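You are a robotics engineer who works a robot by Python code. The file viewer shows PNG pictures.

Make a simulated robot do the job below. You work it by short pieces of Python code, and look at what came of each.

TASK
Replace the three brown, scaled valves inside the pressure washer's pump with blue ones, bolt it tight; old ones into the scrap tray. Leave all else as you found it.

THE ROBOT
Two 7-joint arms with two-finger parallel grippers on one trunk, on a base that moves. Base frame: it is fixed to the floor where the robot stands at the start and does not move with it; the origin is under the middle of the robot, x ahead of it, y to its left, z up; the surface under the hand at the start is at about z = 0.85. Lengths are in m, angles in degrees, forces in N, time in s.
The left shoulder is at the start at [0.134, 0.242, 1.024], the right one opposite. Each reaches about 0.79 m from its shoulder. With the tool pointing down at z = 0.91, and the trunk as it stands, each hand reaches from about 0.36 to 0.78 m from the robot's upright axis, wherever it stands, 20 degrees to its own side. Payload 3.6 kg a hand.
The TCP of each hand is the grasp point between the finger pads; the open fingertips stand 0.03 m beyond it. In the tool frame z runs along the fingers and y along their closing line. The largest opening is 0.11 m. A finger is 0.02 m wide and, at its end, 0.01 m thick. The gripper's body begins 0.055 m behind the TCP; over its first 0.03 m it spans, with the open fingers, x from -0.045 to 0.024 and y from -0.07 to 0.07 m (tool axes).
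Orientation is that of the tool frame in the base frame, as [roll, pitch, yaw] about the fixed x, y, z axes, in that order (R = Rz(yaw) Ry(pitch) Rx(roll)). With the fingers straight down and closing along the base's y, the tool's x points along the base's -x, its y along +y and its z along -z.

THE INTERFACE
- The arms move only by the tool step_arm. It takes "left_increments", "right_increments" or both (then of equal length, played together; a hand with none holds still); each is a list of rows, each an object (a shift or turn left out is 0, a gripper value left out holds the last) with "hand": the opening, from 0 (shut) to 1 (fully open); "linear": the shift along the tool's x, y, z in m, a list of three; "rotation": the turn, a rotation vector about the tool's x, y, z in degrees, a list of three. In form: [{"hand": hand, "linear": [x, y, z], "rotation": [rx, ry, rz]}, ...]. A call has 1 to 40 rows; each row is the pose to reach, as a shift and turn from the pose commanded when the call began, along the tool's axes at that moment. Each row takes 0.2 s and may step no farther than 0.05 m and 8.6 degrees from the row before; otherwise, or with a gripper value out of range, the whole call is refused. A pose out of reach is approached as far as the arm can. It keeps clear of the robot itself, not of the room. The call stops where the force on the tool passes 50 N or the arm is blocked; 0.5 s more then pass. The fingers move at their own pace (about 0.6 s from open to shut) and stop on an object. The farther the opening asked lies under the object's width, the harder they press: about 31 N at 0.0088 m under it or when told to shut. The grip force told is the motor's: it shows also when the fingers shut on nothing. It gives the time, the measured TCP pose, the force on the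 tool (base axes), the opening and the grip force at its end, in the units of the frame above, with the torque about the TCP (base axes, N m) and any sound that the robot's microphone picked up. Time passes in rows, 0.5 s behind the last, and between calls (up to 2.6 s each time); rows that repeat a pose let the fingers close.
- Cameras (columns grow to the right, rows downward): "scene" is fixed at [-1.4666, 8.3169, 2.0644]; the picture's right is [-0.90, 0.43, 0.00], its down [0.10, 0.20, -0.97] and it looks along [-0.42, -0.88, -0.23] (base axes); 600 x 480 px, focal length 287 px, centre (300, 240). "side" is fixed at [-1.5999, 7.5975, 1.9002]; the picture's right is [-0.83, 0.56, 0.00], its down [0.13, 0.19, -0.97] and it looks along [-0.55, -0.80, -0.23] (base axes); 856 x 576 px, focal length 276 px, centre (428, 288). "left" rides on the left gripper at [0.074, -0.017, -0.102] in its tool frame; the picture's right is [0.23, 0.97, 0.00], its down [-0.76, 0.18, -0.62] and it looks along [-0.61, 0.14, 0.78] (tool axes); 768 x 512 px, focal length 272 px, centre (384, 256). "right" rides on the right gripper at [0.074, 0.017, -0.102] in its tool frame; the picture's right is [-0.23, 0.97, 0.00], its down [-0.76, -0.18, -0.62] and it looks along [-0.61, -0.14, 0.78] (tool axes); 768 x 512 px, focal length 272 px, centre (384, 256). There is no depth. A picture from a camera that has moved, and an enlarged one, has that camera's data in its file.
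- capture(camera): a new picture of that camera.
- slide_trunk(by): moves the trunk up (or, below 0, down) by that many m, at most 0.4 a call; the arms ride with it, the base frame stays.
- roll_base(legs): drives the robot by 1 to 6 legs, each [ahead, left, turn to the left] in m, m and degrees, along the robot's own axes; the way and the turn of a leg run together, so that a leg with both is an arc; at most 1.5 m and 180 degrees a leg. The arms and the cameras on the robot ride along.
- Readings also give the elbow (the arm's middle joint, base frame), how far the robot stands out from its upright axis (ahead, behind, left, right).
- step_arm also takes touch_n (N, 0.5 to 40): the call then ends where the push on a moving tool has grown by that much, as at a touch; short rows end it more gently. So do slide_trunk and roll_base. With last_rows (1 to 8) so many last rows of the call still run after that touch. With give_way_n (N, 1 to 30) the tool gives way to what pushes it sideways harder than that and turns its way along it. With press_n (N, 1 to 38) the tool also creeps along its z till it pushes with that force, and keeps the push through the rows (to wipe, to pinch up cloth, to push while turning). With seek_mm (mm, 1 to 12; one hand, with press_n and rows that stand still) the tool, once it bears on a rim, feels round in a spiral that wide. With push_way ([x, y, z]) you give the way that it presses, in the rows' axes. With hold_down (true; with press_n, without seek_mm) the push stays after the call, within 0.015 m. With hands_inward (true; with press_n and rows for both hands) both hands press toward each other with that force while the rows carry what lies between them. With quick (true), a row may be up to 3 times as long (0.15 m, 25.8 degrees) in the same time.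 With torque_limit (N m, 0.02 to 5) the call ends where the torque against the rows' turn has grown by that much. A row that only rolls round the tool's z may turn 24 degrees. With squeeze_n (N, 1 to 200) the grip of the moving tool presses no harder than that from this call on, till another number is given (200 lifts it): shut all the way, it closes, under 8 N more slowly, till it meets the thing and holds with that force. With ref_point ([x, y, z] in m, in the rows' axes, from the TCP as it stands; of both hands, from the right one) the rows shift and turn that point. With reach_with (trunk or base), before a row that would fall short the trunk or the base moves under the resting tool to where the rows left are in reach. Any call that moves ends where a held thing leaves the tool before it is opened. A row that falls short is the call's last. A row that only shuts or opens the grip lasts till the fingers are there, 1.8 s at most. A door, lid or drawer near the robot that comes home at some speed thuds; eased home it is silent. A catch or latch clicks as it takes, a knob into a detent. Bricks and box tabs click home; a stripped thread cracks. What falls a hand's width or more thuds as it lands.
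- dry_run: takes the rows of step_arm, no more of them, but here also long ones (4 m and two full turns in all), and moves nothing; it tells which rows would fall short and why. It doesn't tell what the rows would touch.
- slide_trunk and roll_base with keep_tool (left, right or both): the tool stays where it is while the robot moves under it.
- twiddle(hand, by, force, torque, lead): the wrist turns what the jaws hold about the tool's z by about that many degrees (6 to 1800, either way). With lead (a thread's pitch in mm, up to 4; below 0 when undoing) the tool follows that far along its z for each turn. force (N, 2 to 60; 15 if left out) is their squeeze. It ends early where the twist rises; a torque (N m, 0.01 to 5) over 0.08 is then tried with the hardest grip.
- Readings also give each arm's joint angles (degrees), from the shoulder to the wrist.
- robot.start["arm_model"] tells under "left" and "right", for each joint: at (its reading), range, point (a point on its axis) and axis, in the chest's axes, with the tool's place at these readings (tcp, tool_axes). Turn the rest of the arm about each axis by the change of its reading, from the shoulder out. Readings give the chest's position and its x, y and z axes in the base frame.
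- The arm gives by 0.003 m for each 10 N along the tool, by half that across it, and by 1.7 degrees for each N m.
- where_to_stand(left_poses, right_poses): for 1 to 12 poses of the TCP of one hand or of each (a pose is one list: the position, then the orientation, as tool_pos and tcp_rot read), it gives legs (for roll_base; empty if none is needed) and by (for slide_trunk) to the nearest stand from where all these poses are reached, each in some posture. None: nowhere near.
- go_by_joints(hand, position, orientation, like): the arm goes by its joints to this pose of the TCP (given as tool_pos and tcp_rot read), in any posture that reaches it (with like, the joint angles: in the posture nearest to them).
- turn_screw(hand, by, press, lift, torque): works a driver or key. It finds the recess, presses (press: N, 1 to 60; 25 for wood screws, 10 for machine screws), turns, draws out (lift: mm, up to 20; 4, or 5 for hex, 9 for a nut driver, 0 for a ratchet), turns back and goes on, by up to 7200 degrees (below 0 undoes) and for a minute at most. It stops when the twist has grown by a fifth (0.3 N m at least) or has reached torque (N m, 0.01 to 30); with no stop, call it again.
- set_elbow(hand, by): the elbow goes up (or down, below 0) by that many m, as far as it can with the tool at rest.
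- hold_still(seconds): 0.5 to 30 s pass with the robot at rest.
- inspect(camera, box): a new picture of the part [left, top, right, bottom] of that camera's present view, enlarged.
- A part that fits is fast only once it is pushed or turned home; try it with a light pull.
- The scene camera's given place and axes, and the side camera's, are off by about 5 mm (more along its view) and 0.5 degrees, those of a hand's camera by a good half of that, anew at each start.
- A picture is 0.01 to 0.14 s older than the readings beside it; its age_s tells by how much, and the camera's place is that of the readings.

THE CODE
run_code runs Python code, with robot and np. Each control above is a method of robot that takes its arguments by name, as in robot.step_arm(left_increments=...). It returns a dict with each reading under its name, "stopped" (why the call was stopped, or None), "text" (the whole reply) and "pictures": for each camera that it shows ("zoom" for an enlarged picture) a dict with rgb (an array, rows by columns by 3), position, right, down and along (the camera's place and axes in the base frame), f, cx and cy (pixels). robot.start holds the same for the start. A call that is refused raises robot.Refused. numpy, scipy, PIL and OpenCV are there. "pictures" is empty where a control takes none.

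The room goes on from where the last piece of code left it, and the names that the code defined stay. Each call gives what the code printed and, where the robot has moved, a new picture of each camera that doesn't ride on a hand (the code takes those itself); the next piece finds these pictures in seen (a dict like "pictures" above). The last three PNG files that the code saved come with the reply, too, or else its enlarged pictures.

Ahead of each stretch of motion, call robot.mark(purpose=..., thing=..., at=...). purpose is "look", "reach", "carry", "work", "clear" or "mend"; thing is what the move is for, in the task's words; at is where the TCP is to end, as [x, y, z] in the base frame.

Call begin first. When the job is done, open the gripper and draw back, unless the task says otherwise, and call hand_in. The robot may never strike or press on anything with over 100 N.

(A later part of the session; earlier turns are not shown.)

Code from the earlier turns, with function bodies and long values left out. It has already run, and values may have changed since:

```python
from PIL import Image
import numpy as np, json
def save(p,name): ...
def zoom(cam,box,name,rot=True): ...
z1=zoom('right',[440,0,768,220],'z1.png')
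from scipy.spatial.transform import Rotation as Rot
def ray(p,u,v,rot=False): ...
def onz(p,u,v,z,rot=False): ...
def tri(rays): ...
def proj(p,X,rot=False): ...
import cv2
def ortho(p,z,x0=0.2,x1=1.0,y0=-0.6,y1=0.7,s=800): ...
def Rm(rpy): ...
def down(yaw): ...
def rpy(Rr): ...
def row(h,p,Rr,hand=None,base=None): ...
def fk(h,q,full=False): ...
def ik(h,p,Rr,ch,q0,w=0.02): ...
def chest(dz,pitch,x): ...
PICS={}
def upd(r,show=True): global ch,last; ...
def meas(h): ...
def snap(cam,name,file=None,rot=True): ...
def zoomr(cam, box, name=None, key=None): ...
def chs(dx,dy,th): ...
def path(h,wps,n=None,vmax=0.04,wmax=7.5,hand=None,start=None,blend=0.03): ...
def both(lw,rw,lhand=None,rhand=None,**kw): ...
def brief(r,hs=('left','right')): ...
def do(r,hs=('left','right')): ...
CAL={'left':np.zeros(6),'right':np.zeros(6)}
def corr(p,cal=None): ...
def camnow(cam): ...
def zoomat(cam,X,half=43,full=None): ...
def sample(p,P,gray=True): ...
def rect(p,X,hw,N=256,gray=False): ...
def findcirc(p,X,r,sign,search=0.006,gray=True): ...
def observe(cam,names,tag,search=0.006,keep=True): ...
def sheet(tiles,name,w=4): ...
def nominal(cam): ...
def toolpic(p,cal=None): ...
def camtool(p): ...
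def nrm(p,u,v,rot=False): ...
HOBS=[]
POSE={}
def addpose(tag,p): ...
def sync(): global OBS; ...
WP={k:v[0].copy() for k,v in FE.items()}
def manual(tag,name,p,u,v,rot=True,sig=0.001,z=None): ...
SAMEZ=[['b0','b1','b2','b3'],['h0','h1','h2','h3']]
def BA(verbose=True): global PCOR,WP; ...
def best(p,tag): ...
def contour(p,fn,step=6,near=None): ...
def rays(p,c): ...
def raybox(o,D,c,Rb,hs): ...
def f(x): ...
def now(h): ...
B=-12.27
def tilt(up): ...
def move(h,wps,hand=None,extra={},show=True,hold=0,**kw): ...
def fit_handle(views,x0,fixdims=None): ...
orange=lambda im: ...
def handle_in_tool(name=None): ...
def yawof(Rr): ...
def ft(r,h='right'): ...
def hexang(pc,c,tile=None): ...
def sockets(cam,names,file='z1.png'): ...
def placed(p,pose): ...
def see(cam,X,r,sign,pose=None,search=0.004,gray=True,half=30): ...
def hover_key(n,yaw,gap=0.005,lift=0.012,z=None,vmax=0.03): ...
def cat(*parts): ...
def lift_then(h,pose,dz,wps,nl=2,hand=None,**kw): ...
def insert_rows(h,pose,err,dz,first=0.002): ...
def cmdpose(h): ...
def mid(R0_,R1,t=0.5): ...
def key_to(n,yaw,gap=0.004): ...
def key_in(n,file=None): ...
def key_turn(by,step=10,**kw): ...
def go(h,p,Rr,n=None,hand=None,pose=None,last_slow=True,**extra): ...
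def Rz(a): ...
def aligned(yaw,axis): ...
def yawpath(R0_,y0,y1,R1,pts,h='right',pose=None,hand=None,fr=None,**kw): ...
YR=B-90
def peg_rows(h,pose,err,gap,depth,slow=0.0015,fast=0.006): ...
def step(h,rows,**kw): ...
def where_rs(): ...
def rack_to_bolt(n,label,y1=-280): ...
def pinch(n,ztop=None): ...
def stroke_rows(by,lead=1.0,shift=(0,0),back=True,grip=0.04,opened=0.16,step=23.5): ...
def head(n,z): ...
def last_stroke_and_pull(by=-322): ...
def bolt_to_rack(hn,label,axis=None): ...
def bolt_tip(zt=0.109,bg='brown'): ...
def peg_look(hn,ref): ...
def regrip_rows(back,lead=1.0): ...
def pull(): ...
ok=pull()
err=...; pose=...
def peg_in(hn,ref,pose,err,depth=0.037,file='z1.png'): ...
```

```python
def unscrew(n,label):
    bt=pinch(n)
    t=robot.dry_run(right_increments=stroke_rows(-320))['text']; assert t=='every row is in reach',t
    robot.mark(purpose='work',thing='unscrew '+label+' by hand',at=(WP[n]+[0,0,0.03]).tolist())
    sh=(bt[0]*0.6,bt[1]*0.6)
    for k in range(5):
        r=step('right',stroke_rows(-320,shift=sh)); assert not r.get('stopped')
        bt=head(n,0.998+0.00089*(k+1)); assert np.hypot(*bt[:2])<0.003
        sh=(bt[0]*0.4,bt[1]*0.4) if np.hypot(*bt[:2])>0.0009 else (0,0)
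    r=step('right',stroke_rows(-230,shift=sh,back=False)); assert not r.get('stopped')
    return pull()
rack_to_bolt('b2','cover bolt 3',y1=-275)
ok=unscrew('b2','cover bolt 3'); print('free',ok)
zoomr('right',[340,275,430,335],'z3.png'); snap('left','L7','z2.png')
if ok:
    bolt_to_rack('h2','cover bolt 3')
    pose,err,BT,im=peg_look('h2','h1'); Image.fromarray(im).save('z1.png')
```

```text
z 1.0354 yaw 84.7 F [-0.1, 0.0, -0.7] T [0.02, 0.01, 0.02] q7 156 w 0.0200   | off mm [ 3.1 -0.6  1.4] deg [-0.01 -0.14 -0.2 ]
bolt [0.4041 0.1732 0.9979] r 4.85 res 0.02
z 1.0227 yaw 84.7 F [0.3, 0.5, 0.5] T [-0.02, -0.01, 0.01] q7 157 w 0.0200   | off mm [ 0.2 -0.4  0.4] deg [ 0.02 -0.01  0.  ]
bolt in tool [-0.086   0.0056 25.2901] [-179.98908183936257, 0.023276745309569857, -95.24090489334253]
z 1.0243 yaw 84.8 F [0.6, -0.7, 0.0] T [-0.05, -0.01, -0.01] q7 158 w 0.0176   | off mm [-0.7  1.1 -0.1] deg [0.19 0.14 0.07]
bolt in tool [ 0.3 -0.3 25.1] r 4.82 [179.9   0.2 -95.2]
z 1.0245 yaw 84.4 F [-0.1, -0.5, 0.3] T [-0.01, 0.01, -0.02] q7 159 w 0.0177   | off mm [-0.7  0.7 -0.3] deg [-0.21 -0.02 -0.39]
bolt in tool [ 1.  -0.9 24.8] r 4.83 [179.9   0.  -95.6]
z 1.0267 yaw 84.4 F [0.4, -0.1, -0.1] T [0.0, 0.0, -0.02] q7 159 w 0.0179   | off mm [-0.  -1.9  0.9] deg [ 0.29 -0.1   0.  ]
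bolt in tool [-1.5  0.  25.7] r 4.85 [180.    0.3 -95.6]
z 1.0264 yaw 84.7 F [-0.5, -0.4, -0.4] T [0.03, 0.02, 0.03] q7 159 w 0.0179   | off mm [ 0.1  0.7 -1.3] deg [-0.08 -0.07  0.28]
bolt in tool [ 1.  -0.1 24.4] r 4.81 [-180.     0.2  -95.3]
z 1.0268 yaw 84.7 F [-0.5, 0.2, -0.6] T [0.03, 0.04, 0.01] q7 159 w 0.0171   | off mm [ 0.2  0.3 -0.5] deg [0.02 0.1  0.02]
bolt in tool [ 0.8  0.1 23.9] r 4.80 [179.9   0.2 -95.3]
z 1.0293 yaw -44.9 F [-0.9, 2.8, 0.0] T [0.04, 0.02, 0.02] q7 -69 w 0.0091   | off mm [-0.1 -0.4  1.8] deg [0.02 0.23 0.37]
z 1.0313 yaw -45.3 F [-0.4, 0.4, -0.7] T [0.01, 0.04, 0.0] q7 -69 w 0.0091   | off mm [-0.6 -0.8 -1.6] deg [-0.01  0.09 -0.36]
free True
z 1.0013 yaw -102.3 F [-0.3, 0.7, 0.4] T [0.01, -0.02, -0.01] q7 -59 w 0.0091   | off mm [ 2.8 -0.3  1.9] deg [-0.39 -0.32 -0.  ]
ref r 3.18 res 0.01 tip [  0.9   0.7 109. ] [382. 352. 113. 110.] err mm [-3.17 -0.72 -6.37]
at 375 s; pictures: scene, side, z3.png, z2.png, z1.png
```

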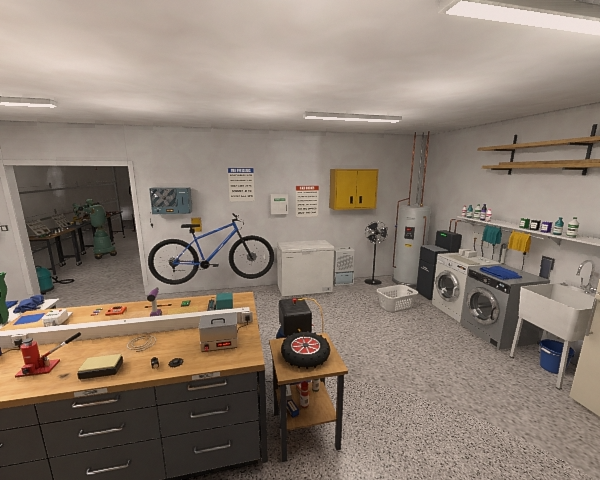

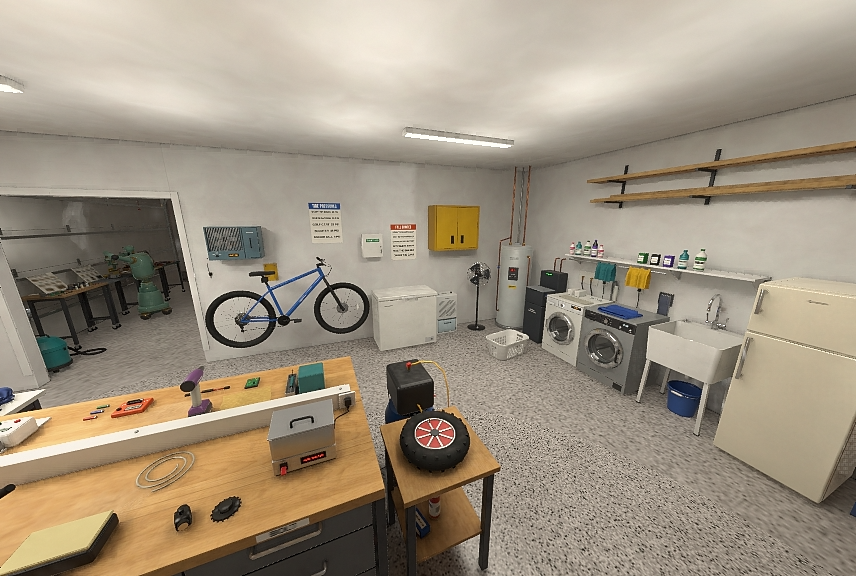

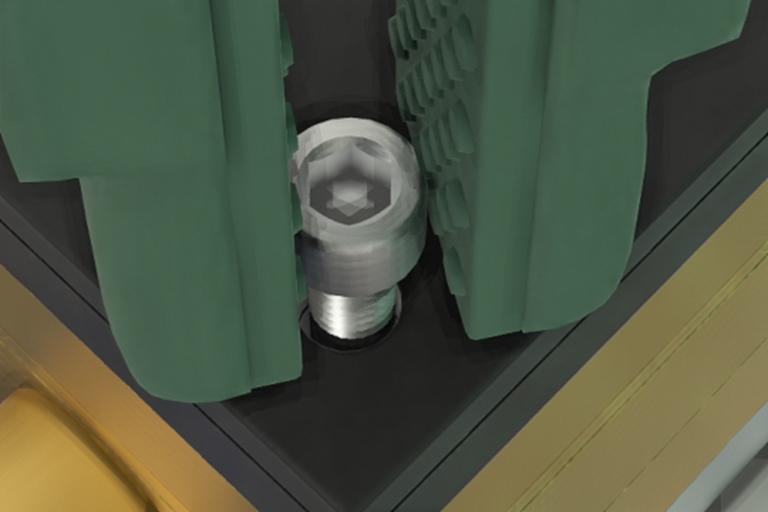

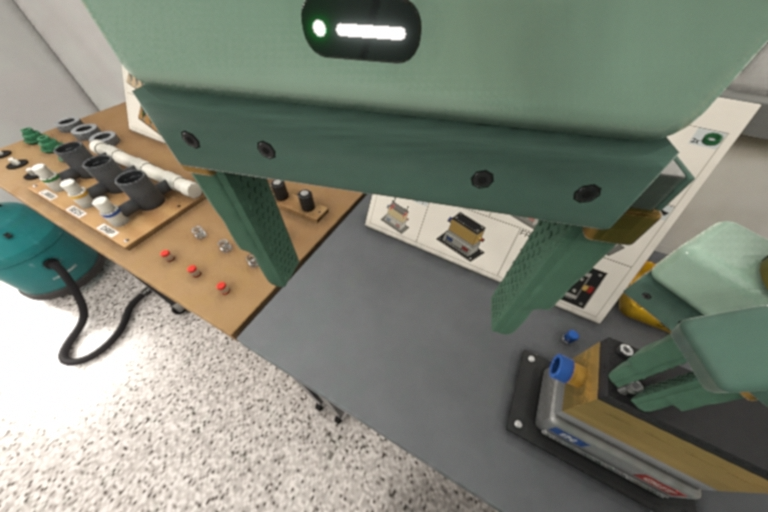

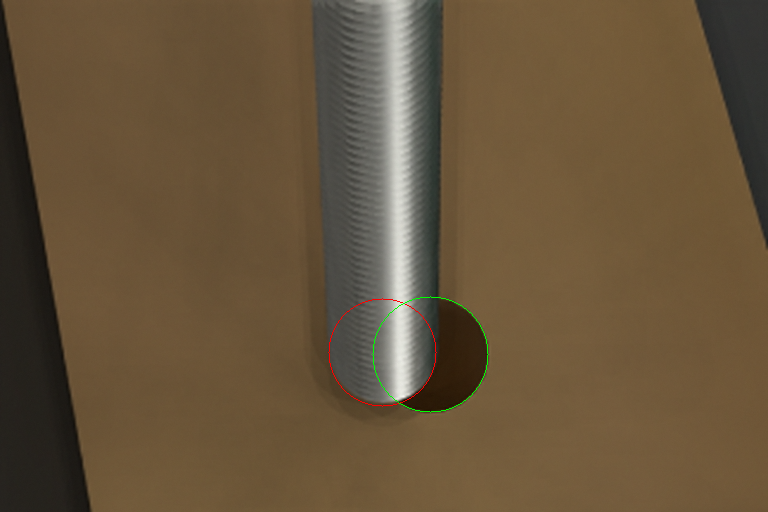

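```python
r=peg_in('h2','h1',pose,err)
assert r['right_tool_pos'][2]<0.9625
rack_to_bolt('b3','cover bolt 4',y1=-275)
ok=unscrew('b3','cover bolt 4'); print('free',ok)
zoomr('right',[340,275,430,335],'z3.png')
grayness=lambda im:200*im[...,2]/(im[...,0]+5)
if ok:
    bolt_to_rack('h1','cover bolt 4')
    pose=now('right'); c,rr_,res,im=see('right',WP['h1'],0.0032,-1,pose); print(c-WP['h1'],rr_,res)
    cs,rs,res,im2=see('right',WP['rs'],0.0029,1,pose,gray=grayness); print(cs,rs,res)
    sheet([im,im2],'z2.png',2); bt,im,info,p=bolt_tip(); Image.fromarray(im).save('z1.png'); print(bt,'err',(c-pose[0]-pose[1]@bt)*1e3)
```

```text
z 0.9971 yaw -102.2 F [0.6, 0.2, 0.0] T [0.01, 0.01, 0.01] q7 -58 w 0.0091   | off mm [-1.4  0.1  1. ] deg [-0.02  0.03  0.08]
ref r 3.18 res 0.01 tip [  0.9   0.7 109. ] [382. 352. 113. 110.] err mm [-0.04 -0.54 -2.95]
z 0.9604 yaw -102.3 F [1.6, -0.4, 0.1] T [0.01, -0.01, 0.02] q7 -55 w 0.0091 stopped in row 12 (right hand): the force on the tool changed by as much  | off mm [-1.1  1.2  2.9] deg [ 0.03 -0.05 -0.09]
z 1.0364 yaw 85.0 F [0.1, 0.6, -0.1] T [-0.02, -0.01, 0.0] q7 150 w 0.0204   | off mm [1.1 0.1 2.7] deg [0.17 0.03 0.08]
bolt [0.4387 0.1655 0.9979] r 4.87 res 0.02
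z 1.0234 yaw 85.2 F [-1.5, -0.7, -0.8] T [-0.05, 0.01, 0.0] q7 150 w 0.0204   | off mm [-0.  -0.9  0.1] deg [0.25 0.13 0.2 ]
bolt in tool [-0.2348 -0.3329 24.9625] [179.84676891723066, 0.2413522368991884, -94.74596157342785]
z 1.0227 yaw 84.6 F [1.0, 0.0, 0.0] T [0.01, -0.02, 0.0] q7 151 w 0.0175   | off mm [ 0.6  2.5 -1.4] deg [-0.28 -0.23 -0.62]
bolt in tool [ 1.7  0.3 23.4] r 4.80 [-179.9   -0.   -95.4]
z 1.0241 yaw 84.9 F [-0.2, -0.1, 0.2] T [-0.01, -0.04, -0.01] q7 151 w 0.0179   | off mm [ 0.  -1.1  0.7] deg [0.14 0.   0.22]
bolt in tool [ 0.6  0.4 24.1] r 4.83 [-179.9    0.1  -95.1]
z 1.0248 yaw 84.6 F [0.6, 0.5, -0.1] T [-0.03, -0.01, 0.0] q7 152 w 0.0172   | off mm [-0.6  0.9  0.1] deg [ 0.09  0.   -0.22]
bolt in tool [ 0.6  0.  24.1] r 4.81 [-179.9    0.2  -95.4]
z 1.0267 yaw 84.7 F [-0.7, -0.2, 0.6] T [0.01, -0.01, 0.0] q7 152 w 0.0178   | off mm [ 1.  -0.7  0.3] deg [ 0.04 -0.15  0.11]
bolt in tool [ 0.5  0.4 24.4] r 4.83 [-179.8    0.3  -95.3]
z 1.0263 yaw 84.6 F [-1.1, 0.2, -0.3] T [-0.01, 0.05, 0.01] q7 152 w 0.0174   | off mm [-0.5  1.3  0.6] deg [ 0.07  0.24 -0.05]
bolt in tool [ 1.  0. 25.] r 4.84 [180.    0.3 -95.3]
z 1.0282 yaw -44.7 F [-0.4, 0.1, 1.0] T [-0.02, 0.02, 0.02] q7 -77 w 0.0088   | off mm [ 0.6 -1.3 -0.4] deg [-0.2   0.26  0.61]
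z 1.0300 yaw -44.9 F [-0.1, 0.1, 0.0] T [0.0, -0.03, 0.01] q7 -77 w 0.0088   | off mm [-0.8  0.1 -0.8] deg [ 0.02 -0.03 -0.12]
free True
z 1.0005 yaw -102.4 F [-0.3, 1.1, 0.0] T [0.01, -0.01, 0.01] q7 -52 w 0.0087   | off mm [-1.1 -0.8  0.9] deg [-0.13 -0.14 -0.14]
[ 0.     -0.0038  0.    ] 0.0028195134824026474 0.1320065247038516
[ 0.4981 -0.1102  0.8856] 0.0029619700849743426 0.01630656798529205
[0.0007 0.0001 0.109 ] err [ 0.6206 -3.5399 -5.4353]
at 432 s; pictures: scene, side, z3.png, z2.png, z1.png
```

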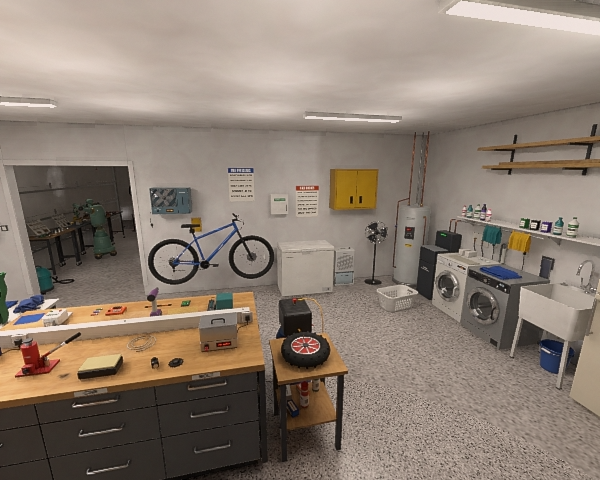

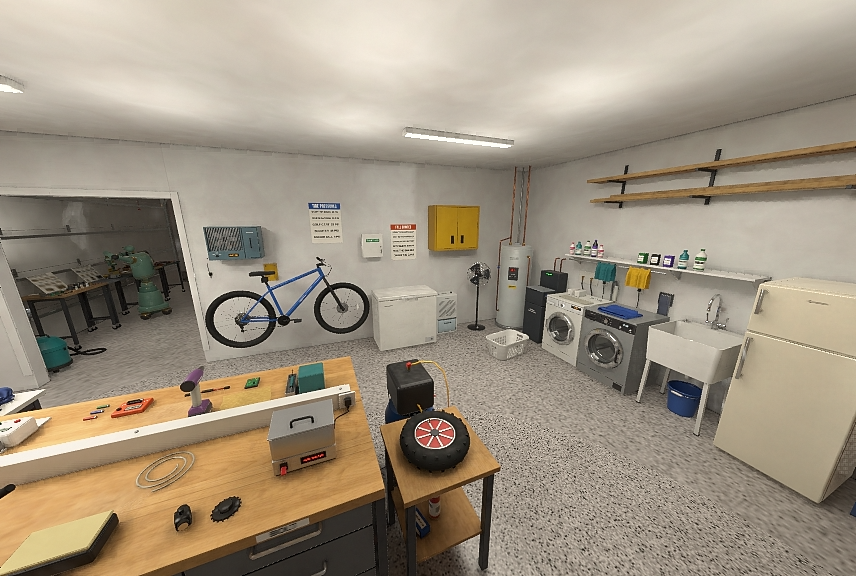

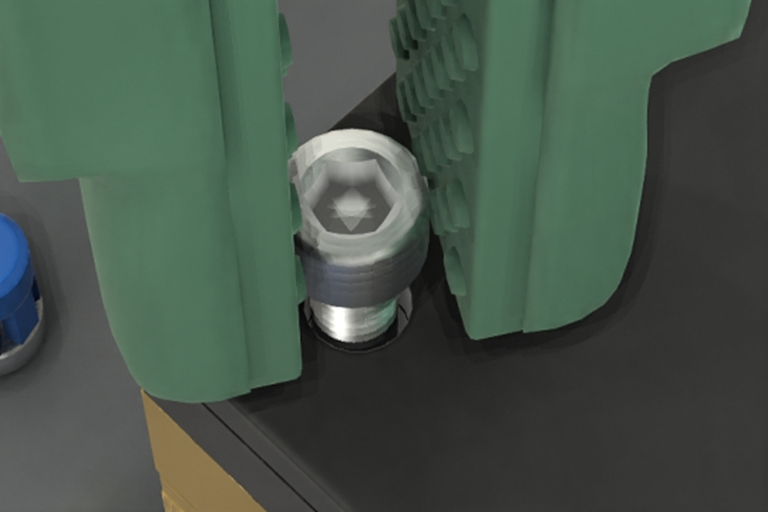

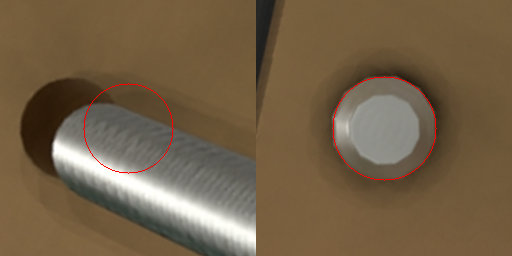

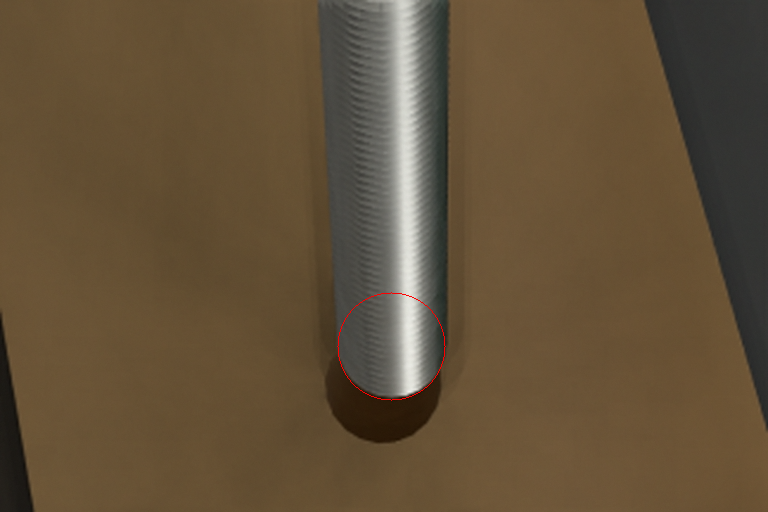

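```python
hole=onz(placed(p,pose),383,388,0.8851,True); err=hole-pose[0]-pose[1]@bt; print(hole-WP['h1'],err*1e3)
WP['rs']=cs-(hole-WP['h1'])
def peg_look(hn,ref):
    pose=now('right')
    if ref=='rs': c,rr_,res,im=see('right',WP['rs'],0.0029,1,pose,gray=grayness)
    else: c,rr_,res,im=see('right',WP[ref],0.0032,-1,pose)
    hole=WP[hn]+(c-WP[ref])
    bt,im2,info,p=bolt_tip(); err=hole-pose[0]-pose[1]@bt
    u,v=proj(placed(p,pose),hole,True); cv2.circle(im2,(int(u),int(v)),int(0.0032*p['f']/0.2116),(0,255,0),1)
    print('ref r %.2f res %.2f'%(rr_*1e3,res),'tip',np.round(bt*1e3,1),np.round(info),'err mm',np.round(err*1e3,2))
    return pose,err,bt,im2
r=peg_in('h1','rs',pose,err)
zoomr('right',[340,285,430,365],'z2.png'); zoomr('left',[520,310,768,500],'z3.png','L8c');
```

```text
[ 0.     -0.0001 -0.    ] [ 0.6413  0.1959 -5.4534]
z 0.9963 yaw -102.4 F [0.1, -0.2, 0.5] T [-0.04, -0.01, 0.03] q7 -52 w 0.0087   | off mm [-0.8  0.4 -0.7] deg [0.06 0.   0.03]
ref r 2.96 res 0.02 tip [  0.7   0.2 109. ] [391. 347. 112. 110.] err mm [ 0.39 -0.37 -1.26]
z 0.9604 yaw -102.4 F [-0.9, 0.2, 1.2] T [0.03, 0.06, -0.04] q7 -50 w 0.0087 stopped in row 11 (right hand): the force on the tool changed by as much  | off mm [ 2.2 -0.7  3.2] deg [-0.09  0.09  0.04]
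at 436 s; pictures: scene, side, z1.png, z2.png, z3.png
```

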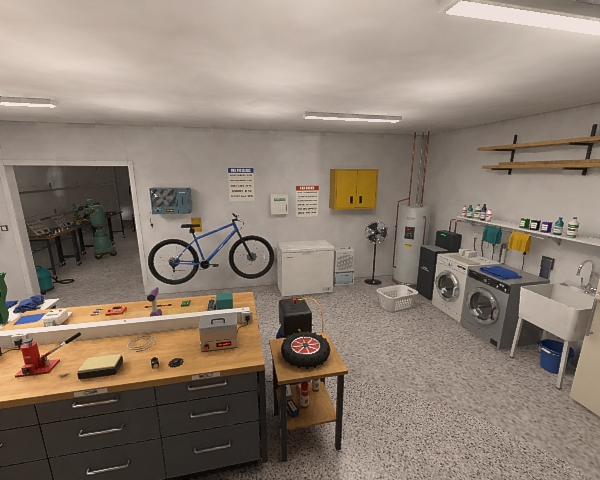

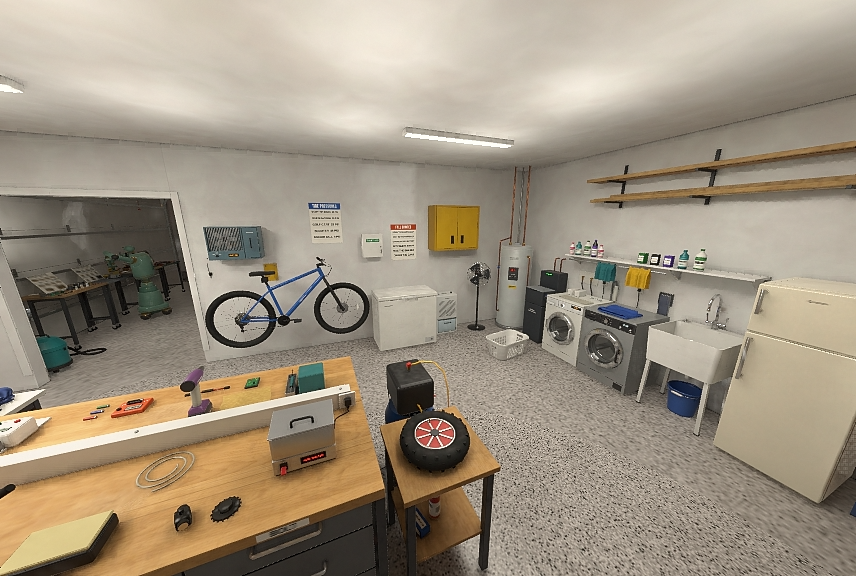

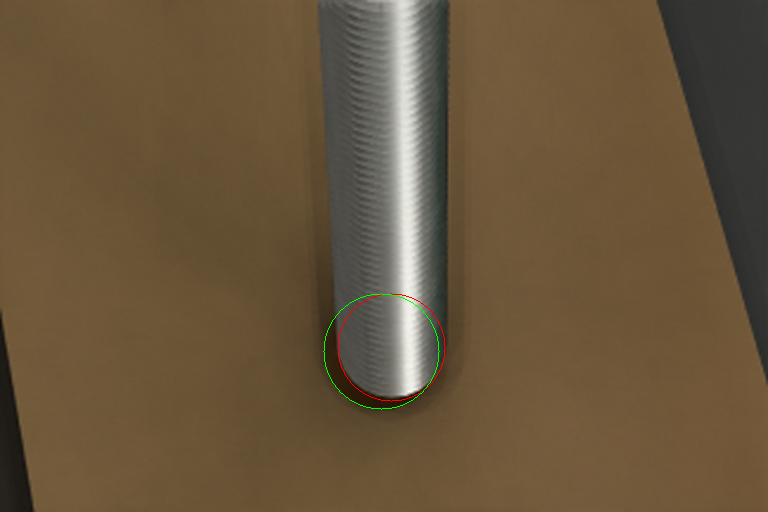

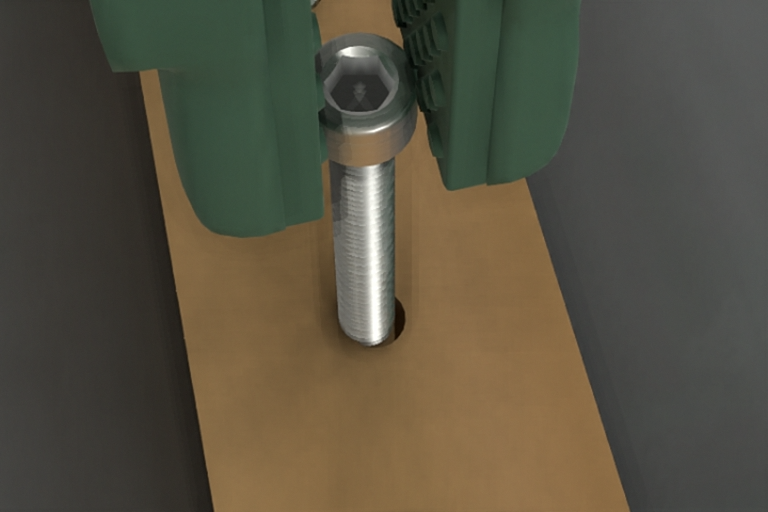

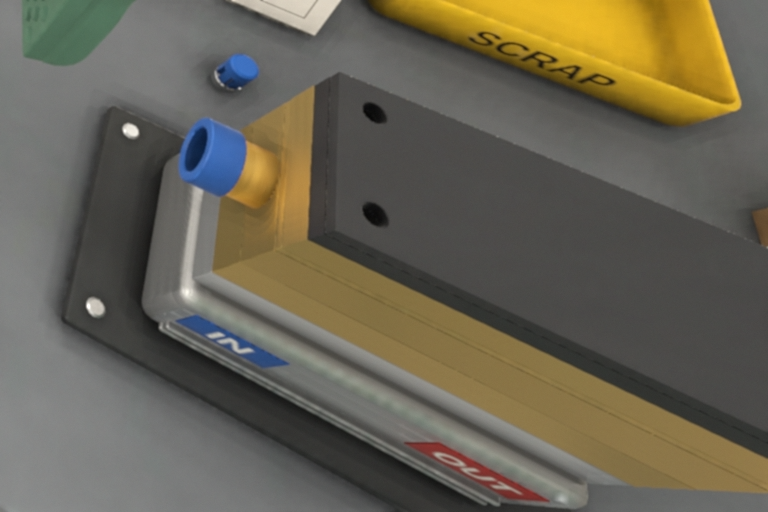

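```python
q=best(PICS['L8c'],'L3')
for nm,(ut,ub) in dict(c2=((335,233),(307,238)),c3=((341,72),(315,87))).items():
    print(nm,onz(q,*ut,0.9918,True),WP[nm]); 
    for z in (0.982,0.980,0.978,0.976): print('   ',z,onz(q,*ub,z,True))
CC=np.mean([WP[k] for k in('b0','b1','b2','b3')],0); CC[2]=0.9918; print(CC,np.mean([WP[k] for k in('c0','c1','c2','c3')],0))
RL=down(B+90)
def both_rows(lrows,rrows):
    n=max(len(lrows),len(rrows))
    return dict(left_increments=lrows+[dict(lrows[-1])]*(n-len(lrows)),right_increments=rrows+[dict(rrows[-1])]*(n-len(rrows)))
pr_=now('right'); pl_=now('left')
rrows=[{'hand':0.2}]+path('right',[(pr_[0]+[0,0,0.07],pr_[1])],start=pr_,vmax=0.02,hand=0.2)
lt=CC+[0,0,0.045]
lrows=path('left',[(lt+[0,0.03,0.04],RL),(lt,RL)],start=pl_,hand=0.72)
kw=both_rows(lrows,rrows); print(robot.dry_run(**kw)['text'])
robot.mark(purpose='reach',thing='pump cover',at=(CC+[0,0,0.02]).tolist())
r=do(robot.step_arm(**kw))
snap('left','L9','z1.png'); zoomr('left',[270,240,510,400],'z2.png','L9f'); snap('right','R14','z3.png');
```

```text
c2 [0.394  0.1865 0.9918] [0.3951 0.1865 0.9917]
    0.982 [0.3938 0.189  0.982 ]
    0.98 [0.3946 0.1877 0.98  ]
    0.978 [0.3954 0.1864 0.978 ]
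    0.976 [0.3962 0.1852 0.976 ]
c3 [0.4514 0.1736 0.9918] [0.4512 0.1743 0.9917]
    0.982 [0.4487 0.1768 0.982 ]
    0.98 [0.4499 0.1755 0.98  ]
    0.978 [0.4511 0.1741 0.978 ]
    0.976 [0.4523 0.1728 0.976 ]
[0.4091 0.1161 0.9918] [0.4091 0.1161 0.9917]
every row is in reach
clock: 439.2
left_tool_pos: [0.4092, 0.1181, 1.0356]
left_tcp_rot: [179.6, 0.1, -102.5]
left_contact_force: [-0.7, 0.0, -0.9]
left_wrist_torque: [-0.03, 0.01, -0.02]
left_grip_width: 0.079
left_grip_force: 0.0
left_joint angles: [112.9, 17.1, -94.9, 110.9, -109.4, 102.3, -41.7]
right_tool_pos: [0.4844, -0.1708, 1.0319]
right_tcp_rot: [180.0, -0.1, 77.6]
right_contact_force: [0.4, 0.0, 0.6]
right_wrist_torque: [-0.03, -0.01, -0.01]
right_grip_width: 0.0218
right_grip_force: 0.1
right_joint angles: [126.1, 53.6, -116.0, 110.1, -106.0, 97.5, -55.4]
left joints allow a turn about the tool's z of: [130.0, -240.0]
right joints allow a turn about the tool's z of: [230.0, -110.0]
at 439 s; pictures: scene, side, z1.png, z2.png, z3.png
```

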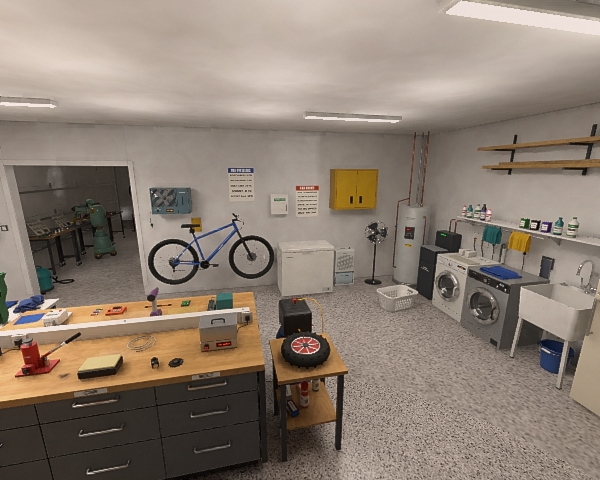

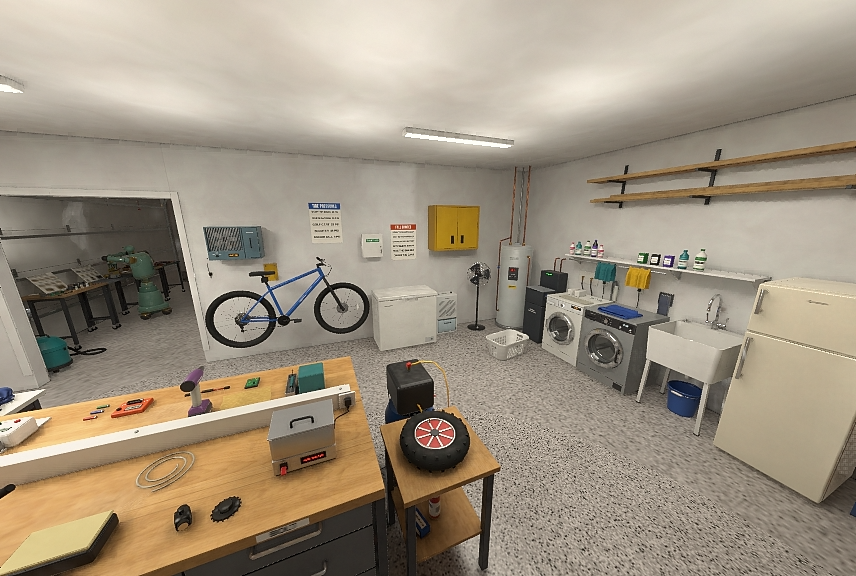

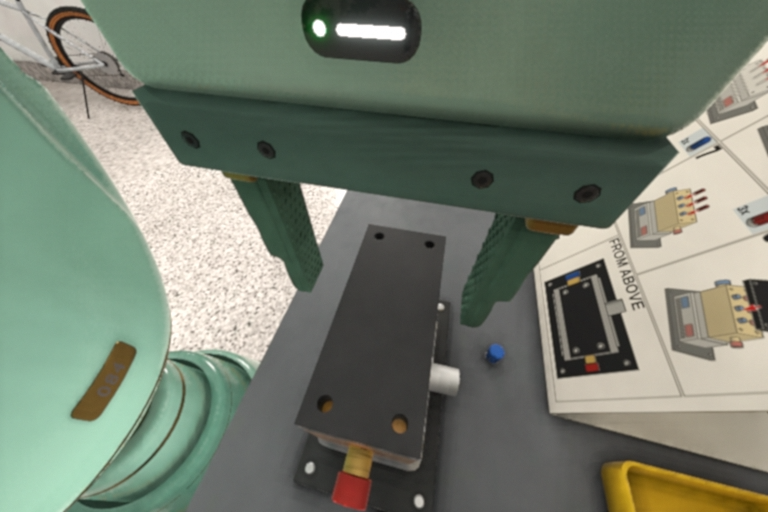

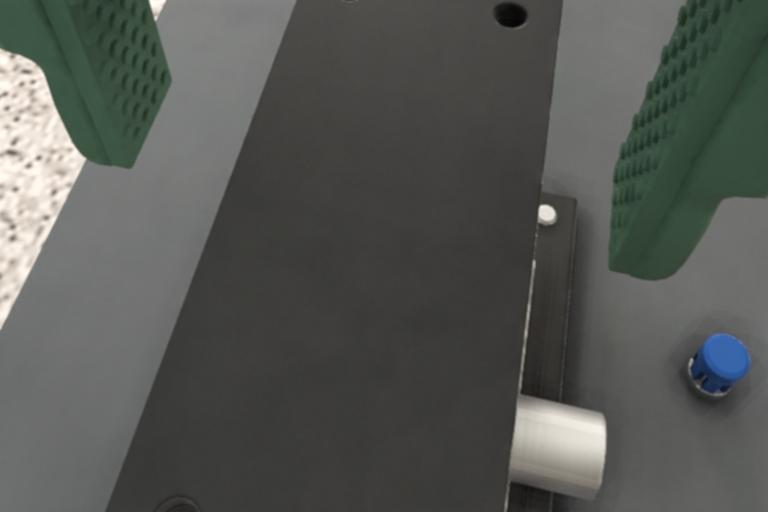

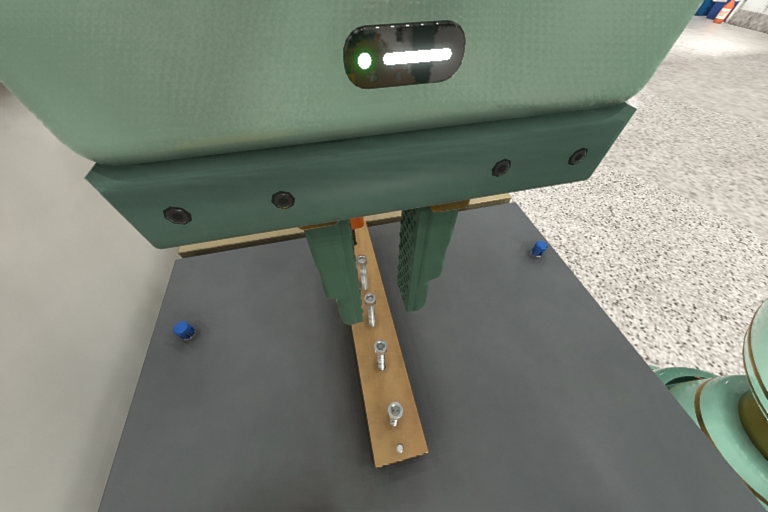

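```python
a=zoomr('left',[280,385,460,505],'z1.png','L9a'); b=zoomr('left',[355,210,460,280],'z2.png','L9b')
def darkcent(p,seed,rad=70):
    g=np.asarray(p['rgb']).astype(np.float32)[::-1,::-1]; m=((g[...,1]-g[...,0])<9).astype(np.uint8)
    yy,xx=np.mgrid[:512,:768]; m[np.hypot(xx-seed[0],yy-seed[1])>rad]=0
    m=cv2.morphologyEx(m,cv2.MORPH_CLOSE,np.ones((9,9),np.uint8)); M=cv2.moments(m); return M['m10']/M['m00']+.5,M['m01']/M['m00']+.5
for uv,k,sy in (((190,139),'so',1),((266,150),'si',1),((482,179),'si',-1),((587,193),'so',-1)):
    p=zoomr('left',[uv[0]-48,uv[1]-32,uv[0]+48,uv[1]+32]); c=darkcent(p,(384,256),130); print(c); HOBS.append(('left',k,1,sy,0,nrm(p,*c,True),0.0012))
pf=PICS['L9f']
for uv,sx,sy in (((130,168),1,1),((171,80),-1,1),((610,269),1,-1),((614,168),-1,-1)):
    HOBS.append(('left','tip',sx,sy,0.079,nrm(pf,*uv,True),0.002))
```

```text
(389.7715079659133, 260.47739903668025)
(388.28459944304126, 255.65264555404443)
(387.53241974082266, 258.7549329480291)
(385.9120160006214, 260.94689114140357)
at 439 s; pictures: z1.png, z2.png
```

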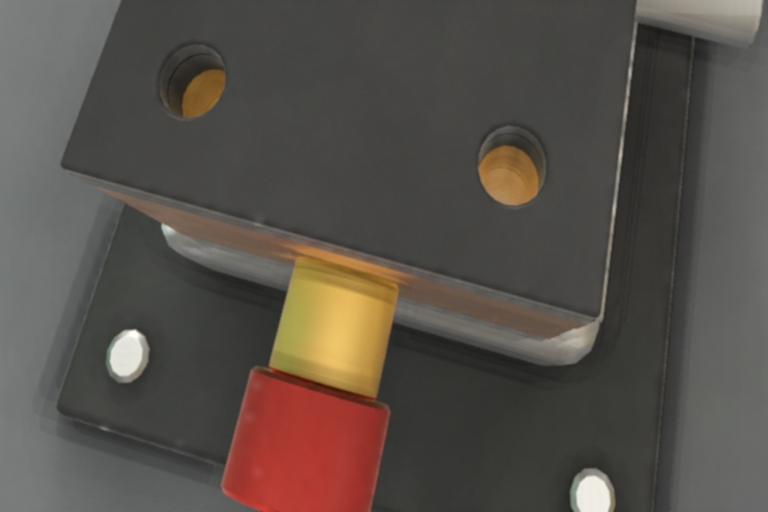

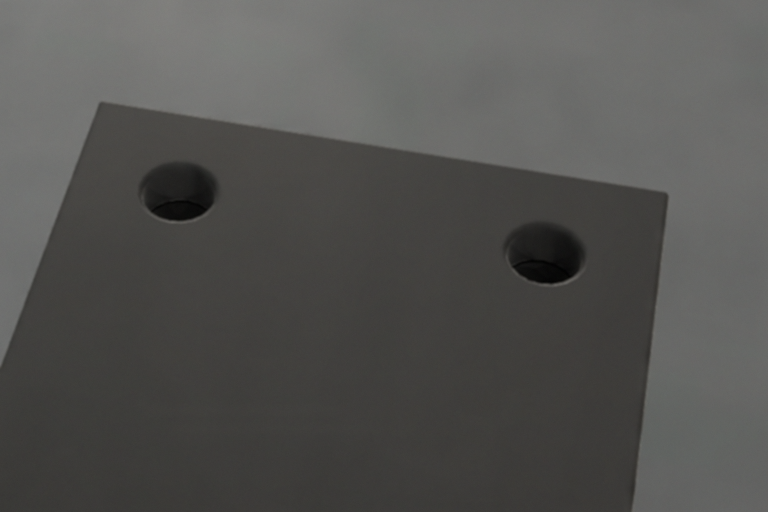

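```python
manual('L9','c1',a,60,168,sig=0.0015); manual('L9','c0',a,603,320,sig=0.0015); manual('L9','c2',b,100,101,sig=0.0015); manual('L9','c3',b,669,193,sig=0.0015)
BA(False); print('left',nominal('left')[1]@CAL['left'][:3]*1e3,np.degrees(CAL['left'][3:]),PCOR['L9'])
CC=np.mean([WP[k] for k in('c0','c1','c2','c3')],0); print(CC)
cam,T,R0_=POSE['L9']; T=T+PCOR['L9'][:3]; R0_=Rot.from_rotvec(PCOR['L9'][3:]).as_matrix()@R0_
q=best(a,'L9'); print('holes',onz(q,193,81,CC[2],True)-WP['b1'],onz(q,513,166,CC[2],True)-WP['b0'])
tg=np.r_[CC[:2],0.9825+0.03]
rows=[row('left',T+(tg-T)*np.array([min(1,u*1.6)]*2+[u]),mid(R0_,RL,min(1,u*1.6)),base=(T,R0_)) for u in(0.25,0.55,0.8,0.95,1)]
r=step('left',rows,touch_n=3)
pose=now('left'); print(pose[0],rpy(pose[1]))
snap('left','L10','z1.png'); a2=zoomr('left',[250,392,480,512],'z2.png','L10a'); b2=zoomr('left',[300,190,500,323],'z3.png','L10b')
```

```text
left [1.645  1.4757 2.7959] [ 0.0817 -0.1459  0.0011] [-0.0003  0.0005  0.0003  0.0002  0.0001 -0.0004]
[0.4093 0.1159 0.9914]
holes [-0.0002  0.0002 -0.0066] [-0.0002  0.0002 -0.0066]
z 1.0156 yaw 78.1 F [0.5, 0.3, -0.3] T [-0.01, 0.0, 0.03] q7 -39 w 0.0790   | off mm [-0.6 -1.8  2.9] deg [ 0.03 -0.17  0.33]
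[0.409  0.1137 1.0151] [-179.8380380193197, 0.05623767351776031, -101.920630453759]
at 441 s; pictures: scene, side, z1.png, z2.png, z3.png
```

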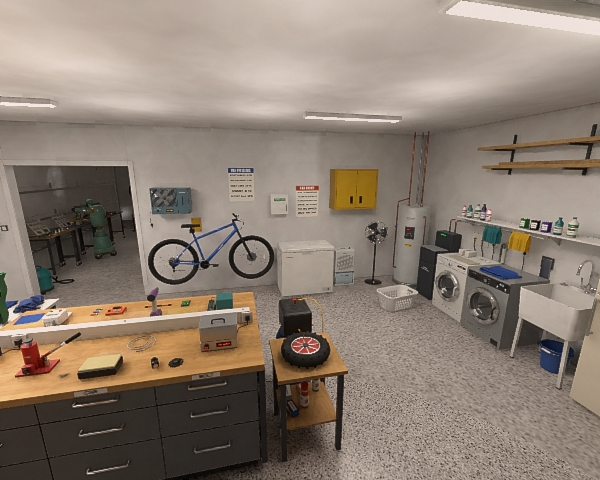

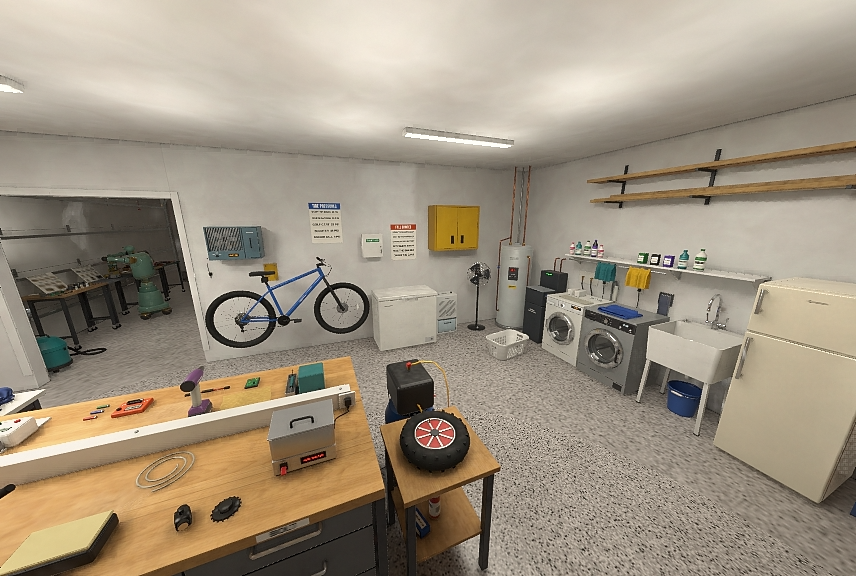

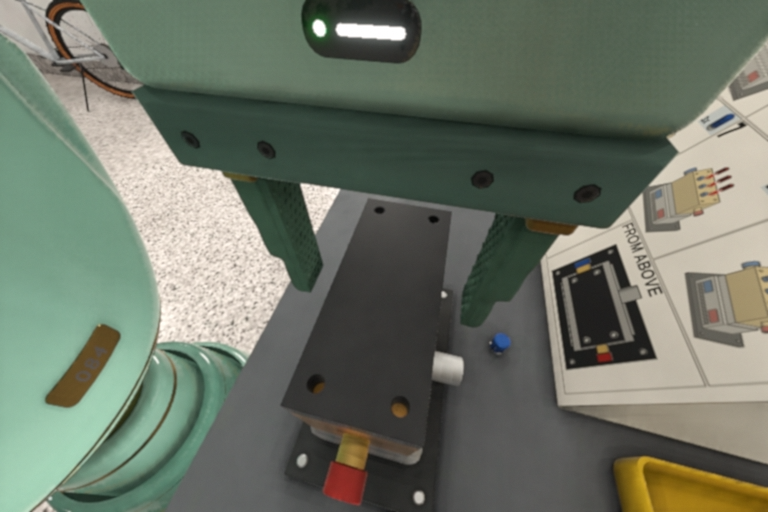

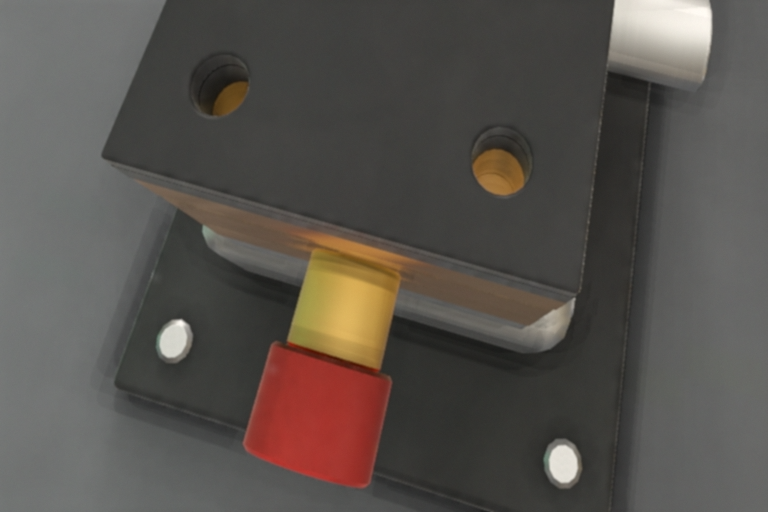

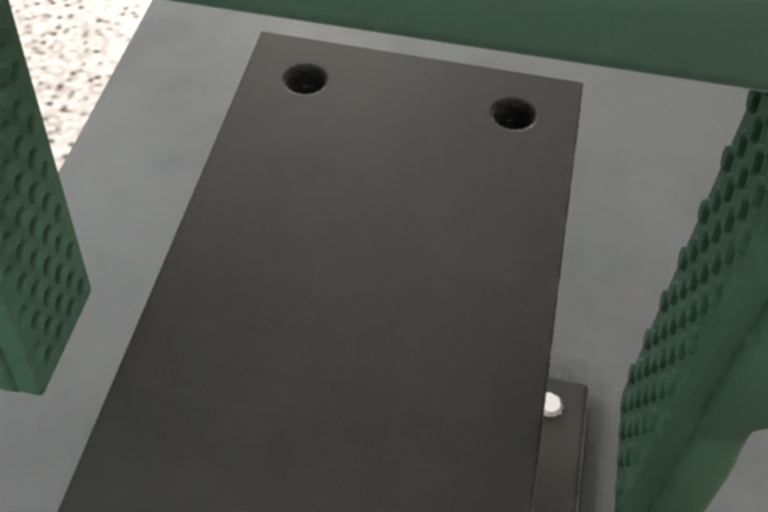

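```python
manual('L10','c1',a2,101,157,sig=0.0015); manual('L10','c0',a2,582,294,sig=0.0015); manual('L10','c2',b2,262,32,sig=0.0015); manual('L10','c3',b2,583,83,sig=0.0015)
# base plate screws as fixed landmarks
manual('L10','s1',a2,174.5,340,z=0.86); manual('L10','s0',a2,563,463,z=0.86); manual('L9','s1',a,128,355); manual('L9','s0',a,593,494)
manual('L1','s1',PICS['L1pump'],421.5,484); manual('R0','s1',z1,654,442); manual('R0','s0',z1,692,226); manual('R5','s1',PICS['R5tip'],187,299)
SAMEZ.append(['s0','s1'])
BA(False); print('left',nominal('left')[1]@CAL['left'][:3]*1e3,np.degrees(CAL['left'][3:]),PCOR['L10'],WP['s0'],WP['s1'])
CC=np.mean([WP[k] for k in('c0','c1','c2','c3')],0)
cam,T,R0_=POSE['L10']; T=T+PCOR['L10'][:3]; R0_=Rot.from_rotvec(PCOR['L10'][3:]).as_matrix()@R0_
print(CC,T,'cover top in tool',R0_.T@(CC-T))
tg=np.r_[CC[:2],CC[2]+0.021]; d=(tg-T)*np.array([0.7,0.7,0.8])
rows=[row('left',T+d*u,R0_,base=(T,R0_)) for u in(0.6,1)]+[row('left',T+d,R0_,hand=0.3,base=(T,R0_))]
r=step('left',rows,squeeze_n=200); print(r['left_grip_force'])
COVERGRASP=now('left'); print(COVERGRASP[0],rpy(COVERGRASP[1]))
a3=zoomr('left',[250,392,480,512],'z2.png','L11a'); b3=zoomr('left',[280,190,500,337],'z3.png','L11b')
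```

```text
left [1.4257 1.529  2.9784] [ 0.1019 -0.1524  0.0085] [-0.0002  0.0012 -0.0005  0.0007 -0.0001 -0.0002] [0.4343 0.0245 0.8588] [0.3484 0.0433 0.8588]
[0.4093 0.1157 0.9915] [0.4088 0.1148 1.0146] cover top in tool [-0.001  -0.0003  0.0232]
z 1.0123 yaw 78.1 F [-1.3, 0.5, 1.9] T [-0.03, -0.06, 0.0] q7 -39 w 0.0580   | off mm [ 0.6  1.3 -1. ] deg [-0.04  0.01 -0.03]
31.2
[0.41   0.1156 1.0124] [-179.83945051042681, 0.018360867088799224, -101.95413734725824]
at 442 s; pictures: scene, side, z2.png, z3.png
```

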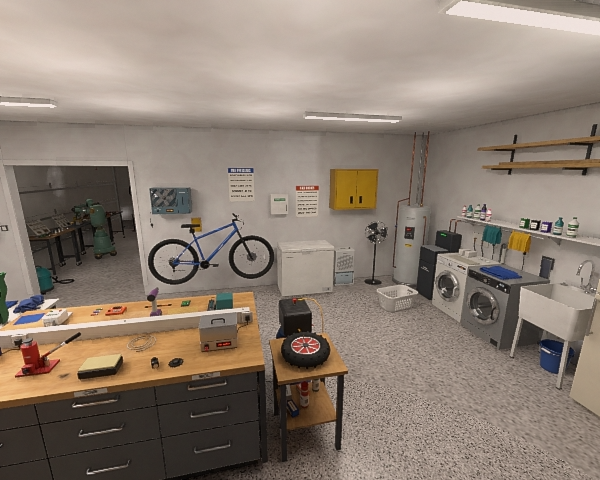

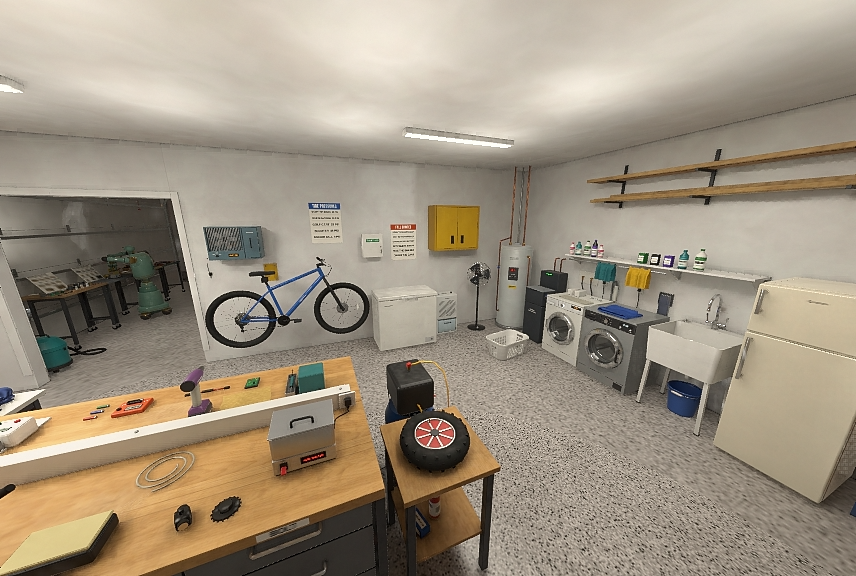

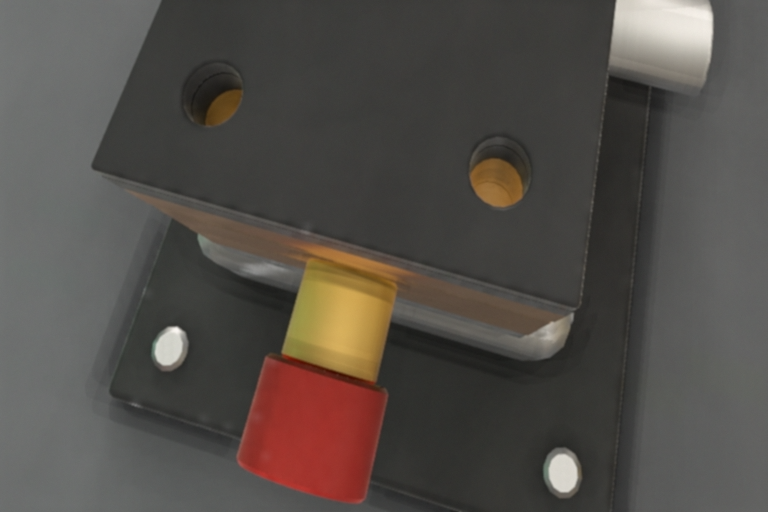

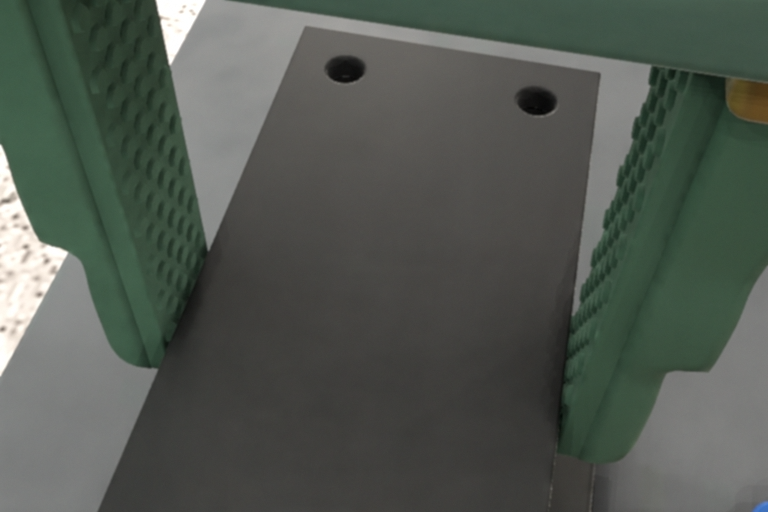

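```python
LPARK=np.array([0.42,0.42,1.07])
robot.mark(purpose='carry',thing='pump cover off and aside',at=LPARK.tolist())
T,R0_=COVERGRASP
r=step('left',[row('left',T+[0,0,z],R0_,base=(T,R0_)) for z in(0.002,0.006,0.012,0.02,0.03,0.04)],touch_n=14)
snap('left','L12','z1.png'); a4=zoomr('left',[250,392,480,512],'z2.png','L12a'); zoomat('side',(0.41,0.115,0.97)) if False else None
u,v=proj(seen['side'],[0.41,0.115,0.97]); zoom('side',[int(u)-18,int(v)-16,int(u)+24,int(v)+12],'z3.png',rot=False);
```

```text
z 1.0530 yaw 78.1 F [0.6, 0.6, -2.1] T [-0.03, -0.02, 0.0] q7 -42 w 0.0579   | off mm [-0.1  0.3 -0.8] deg [-0.03  0.12 -0.01]
at 444 s; pictures: scene, side, z1.png, z2.png, z3.png
```

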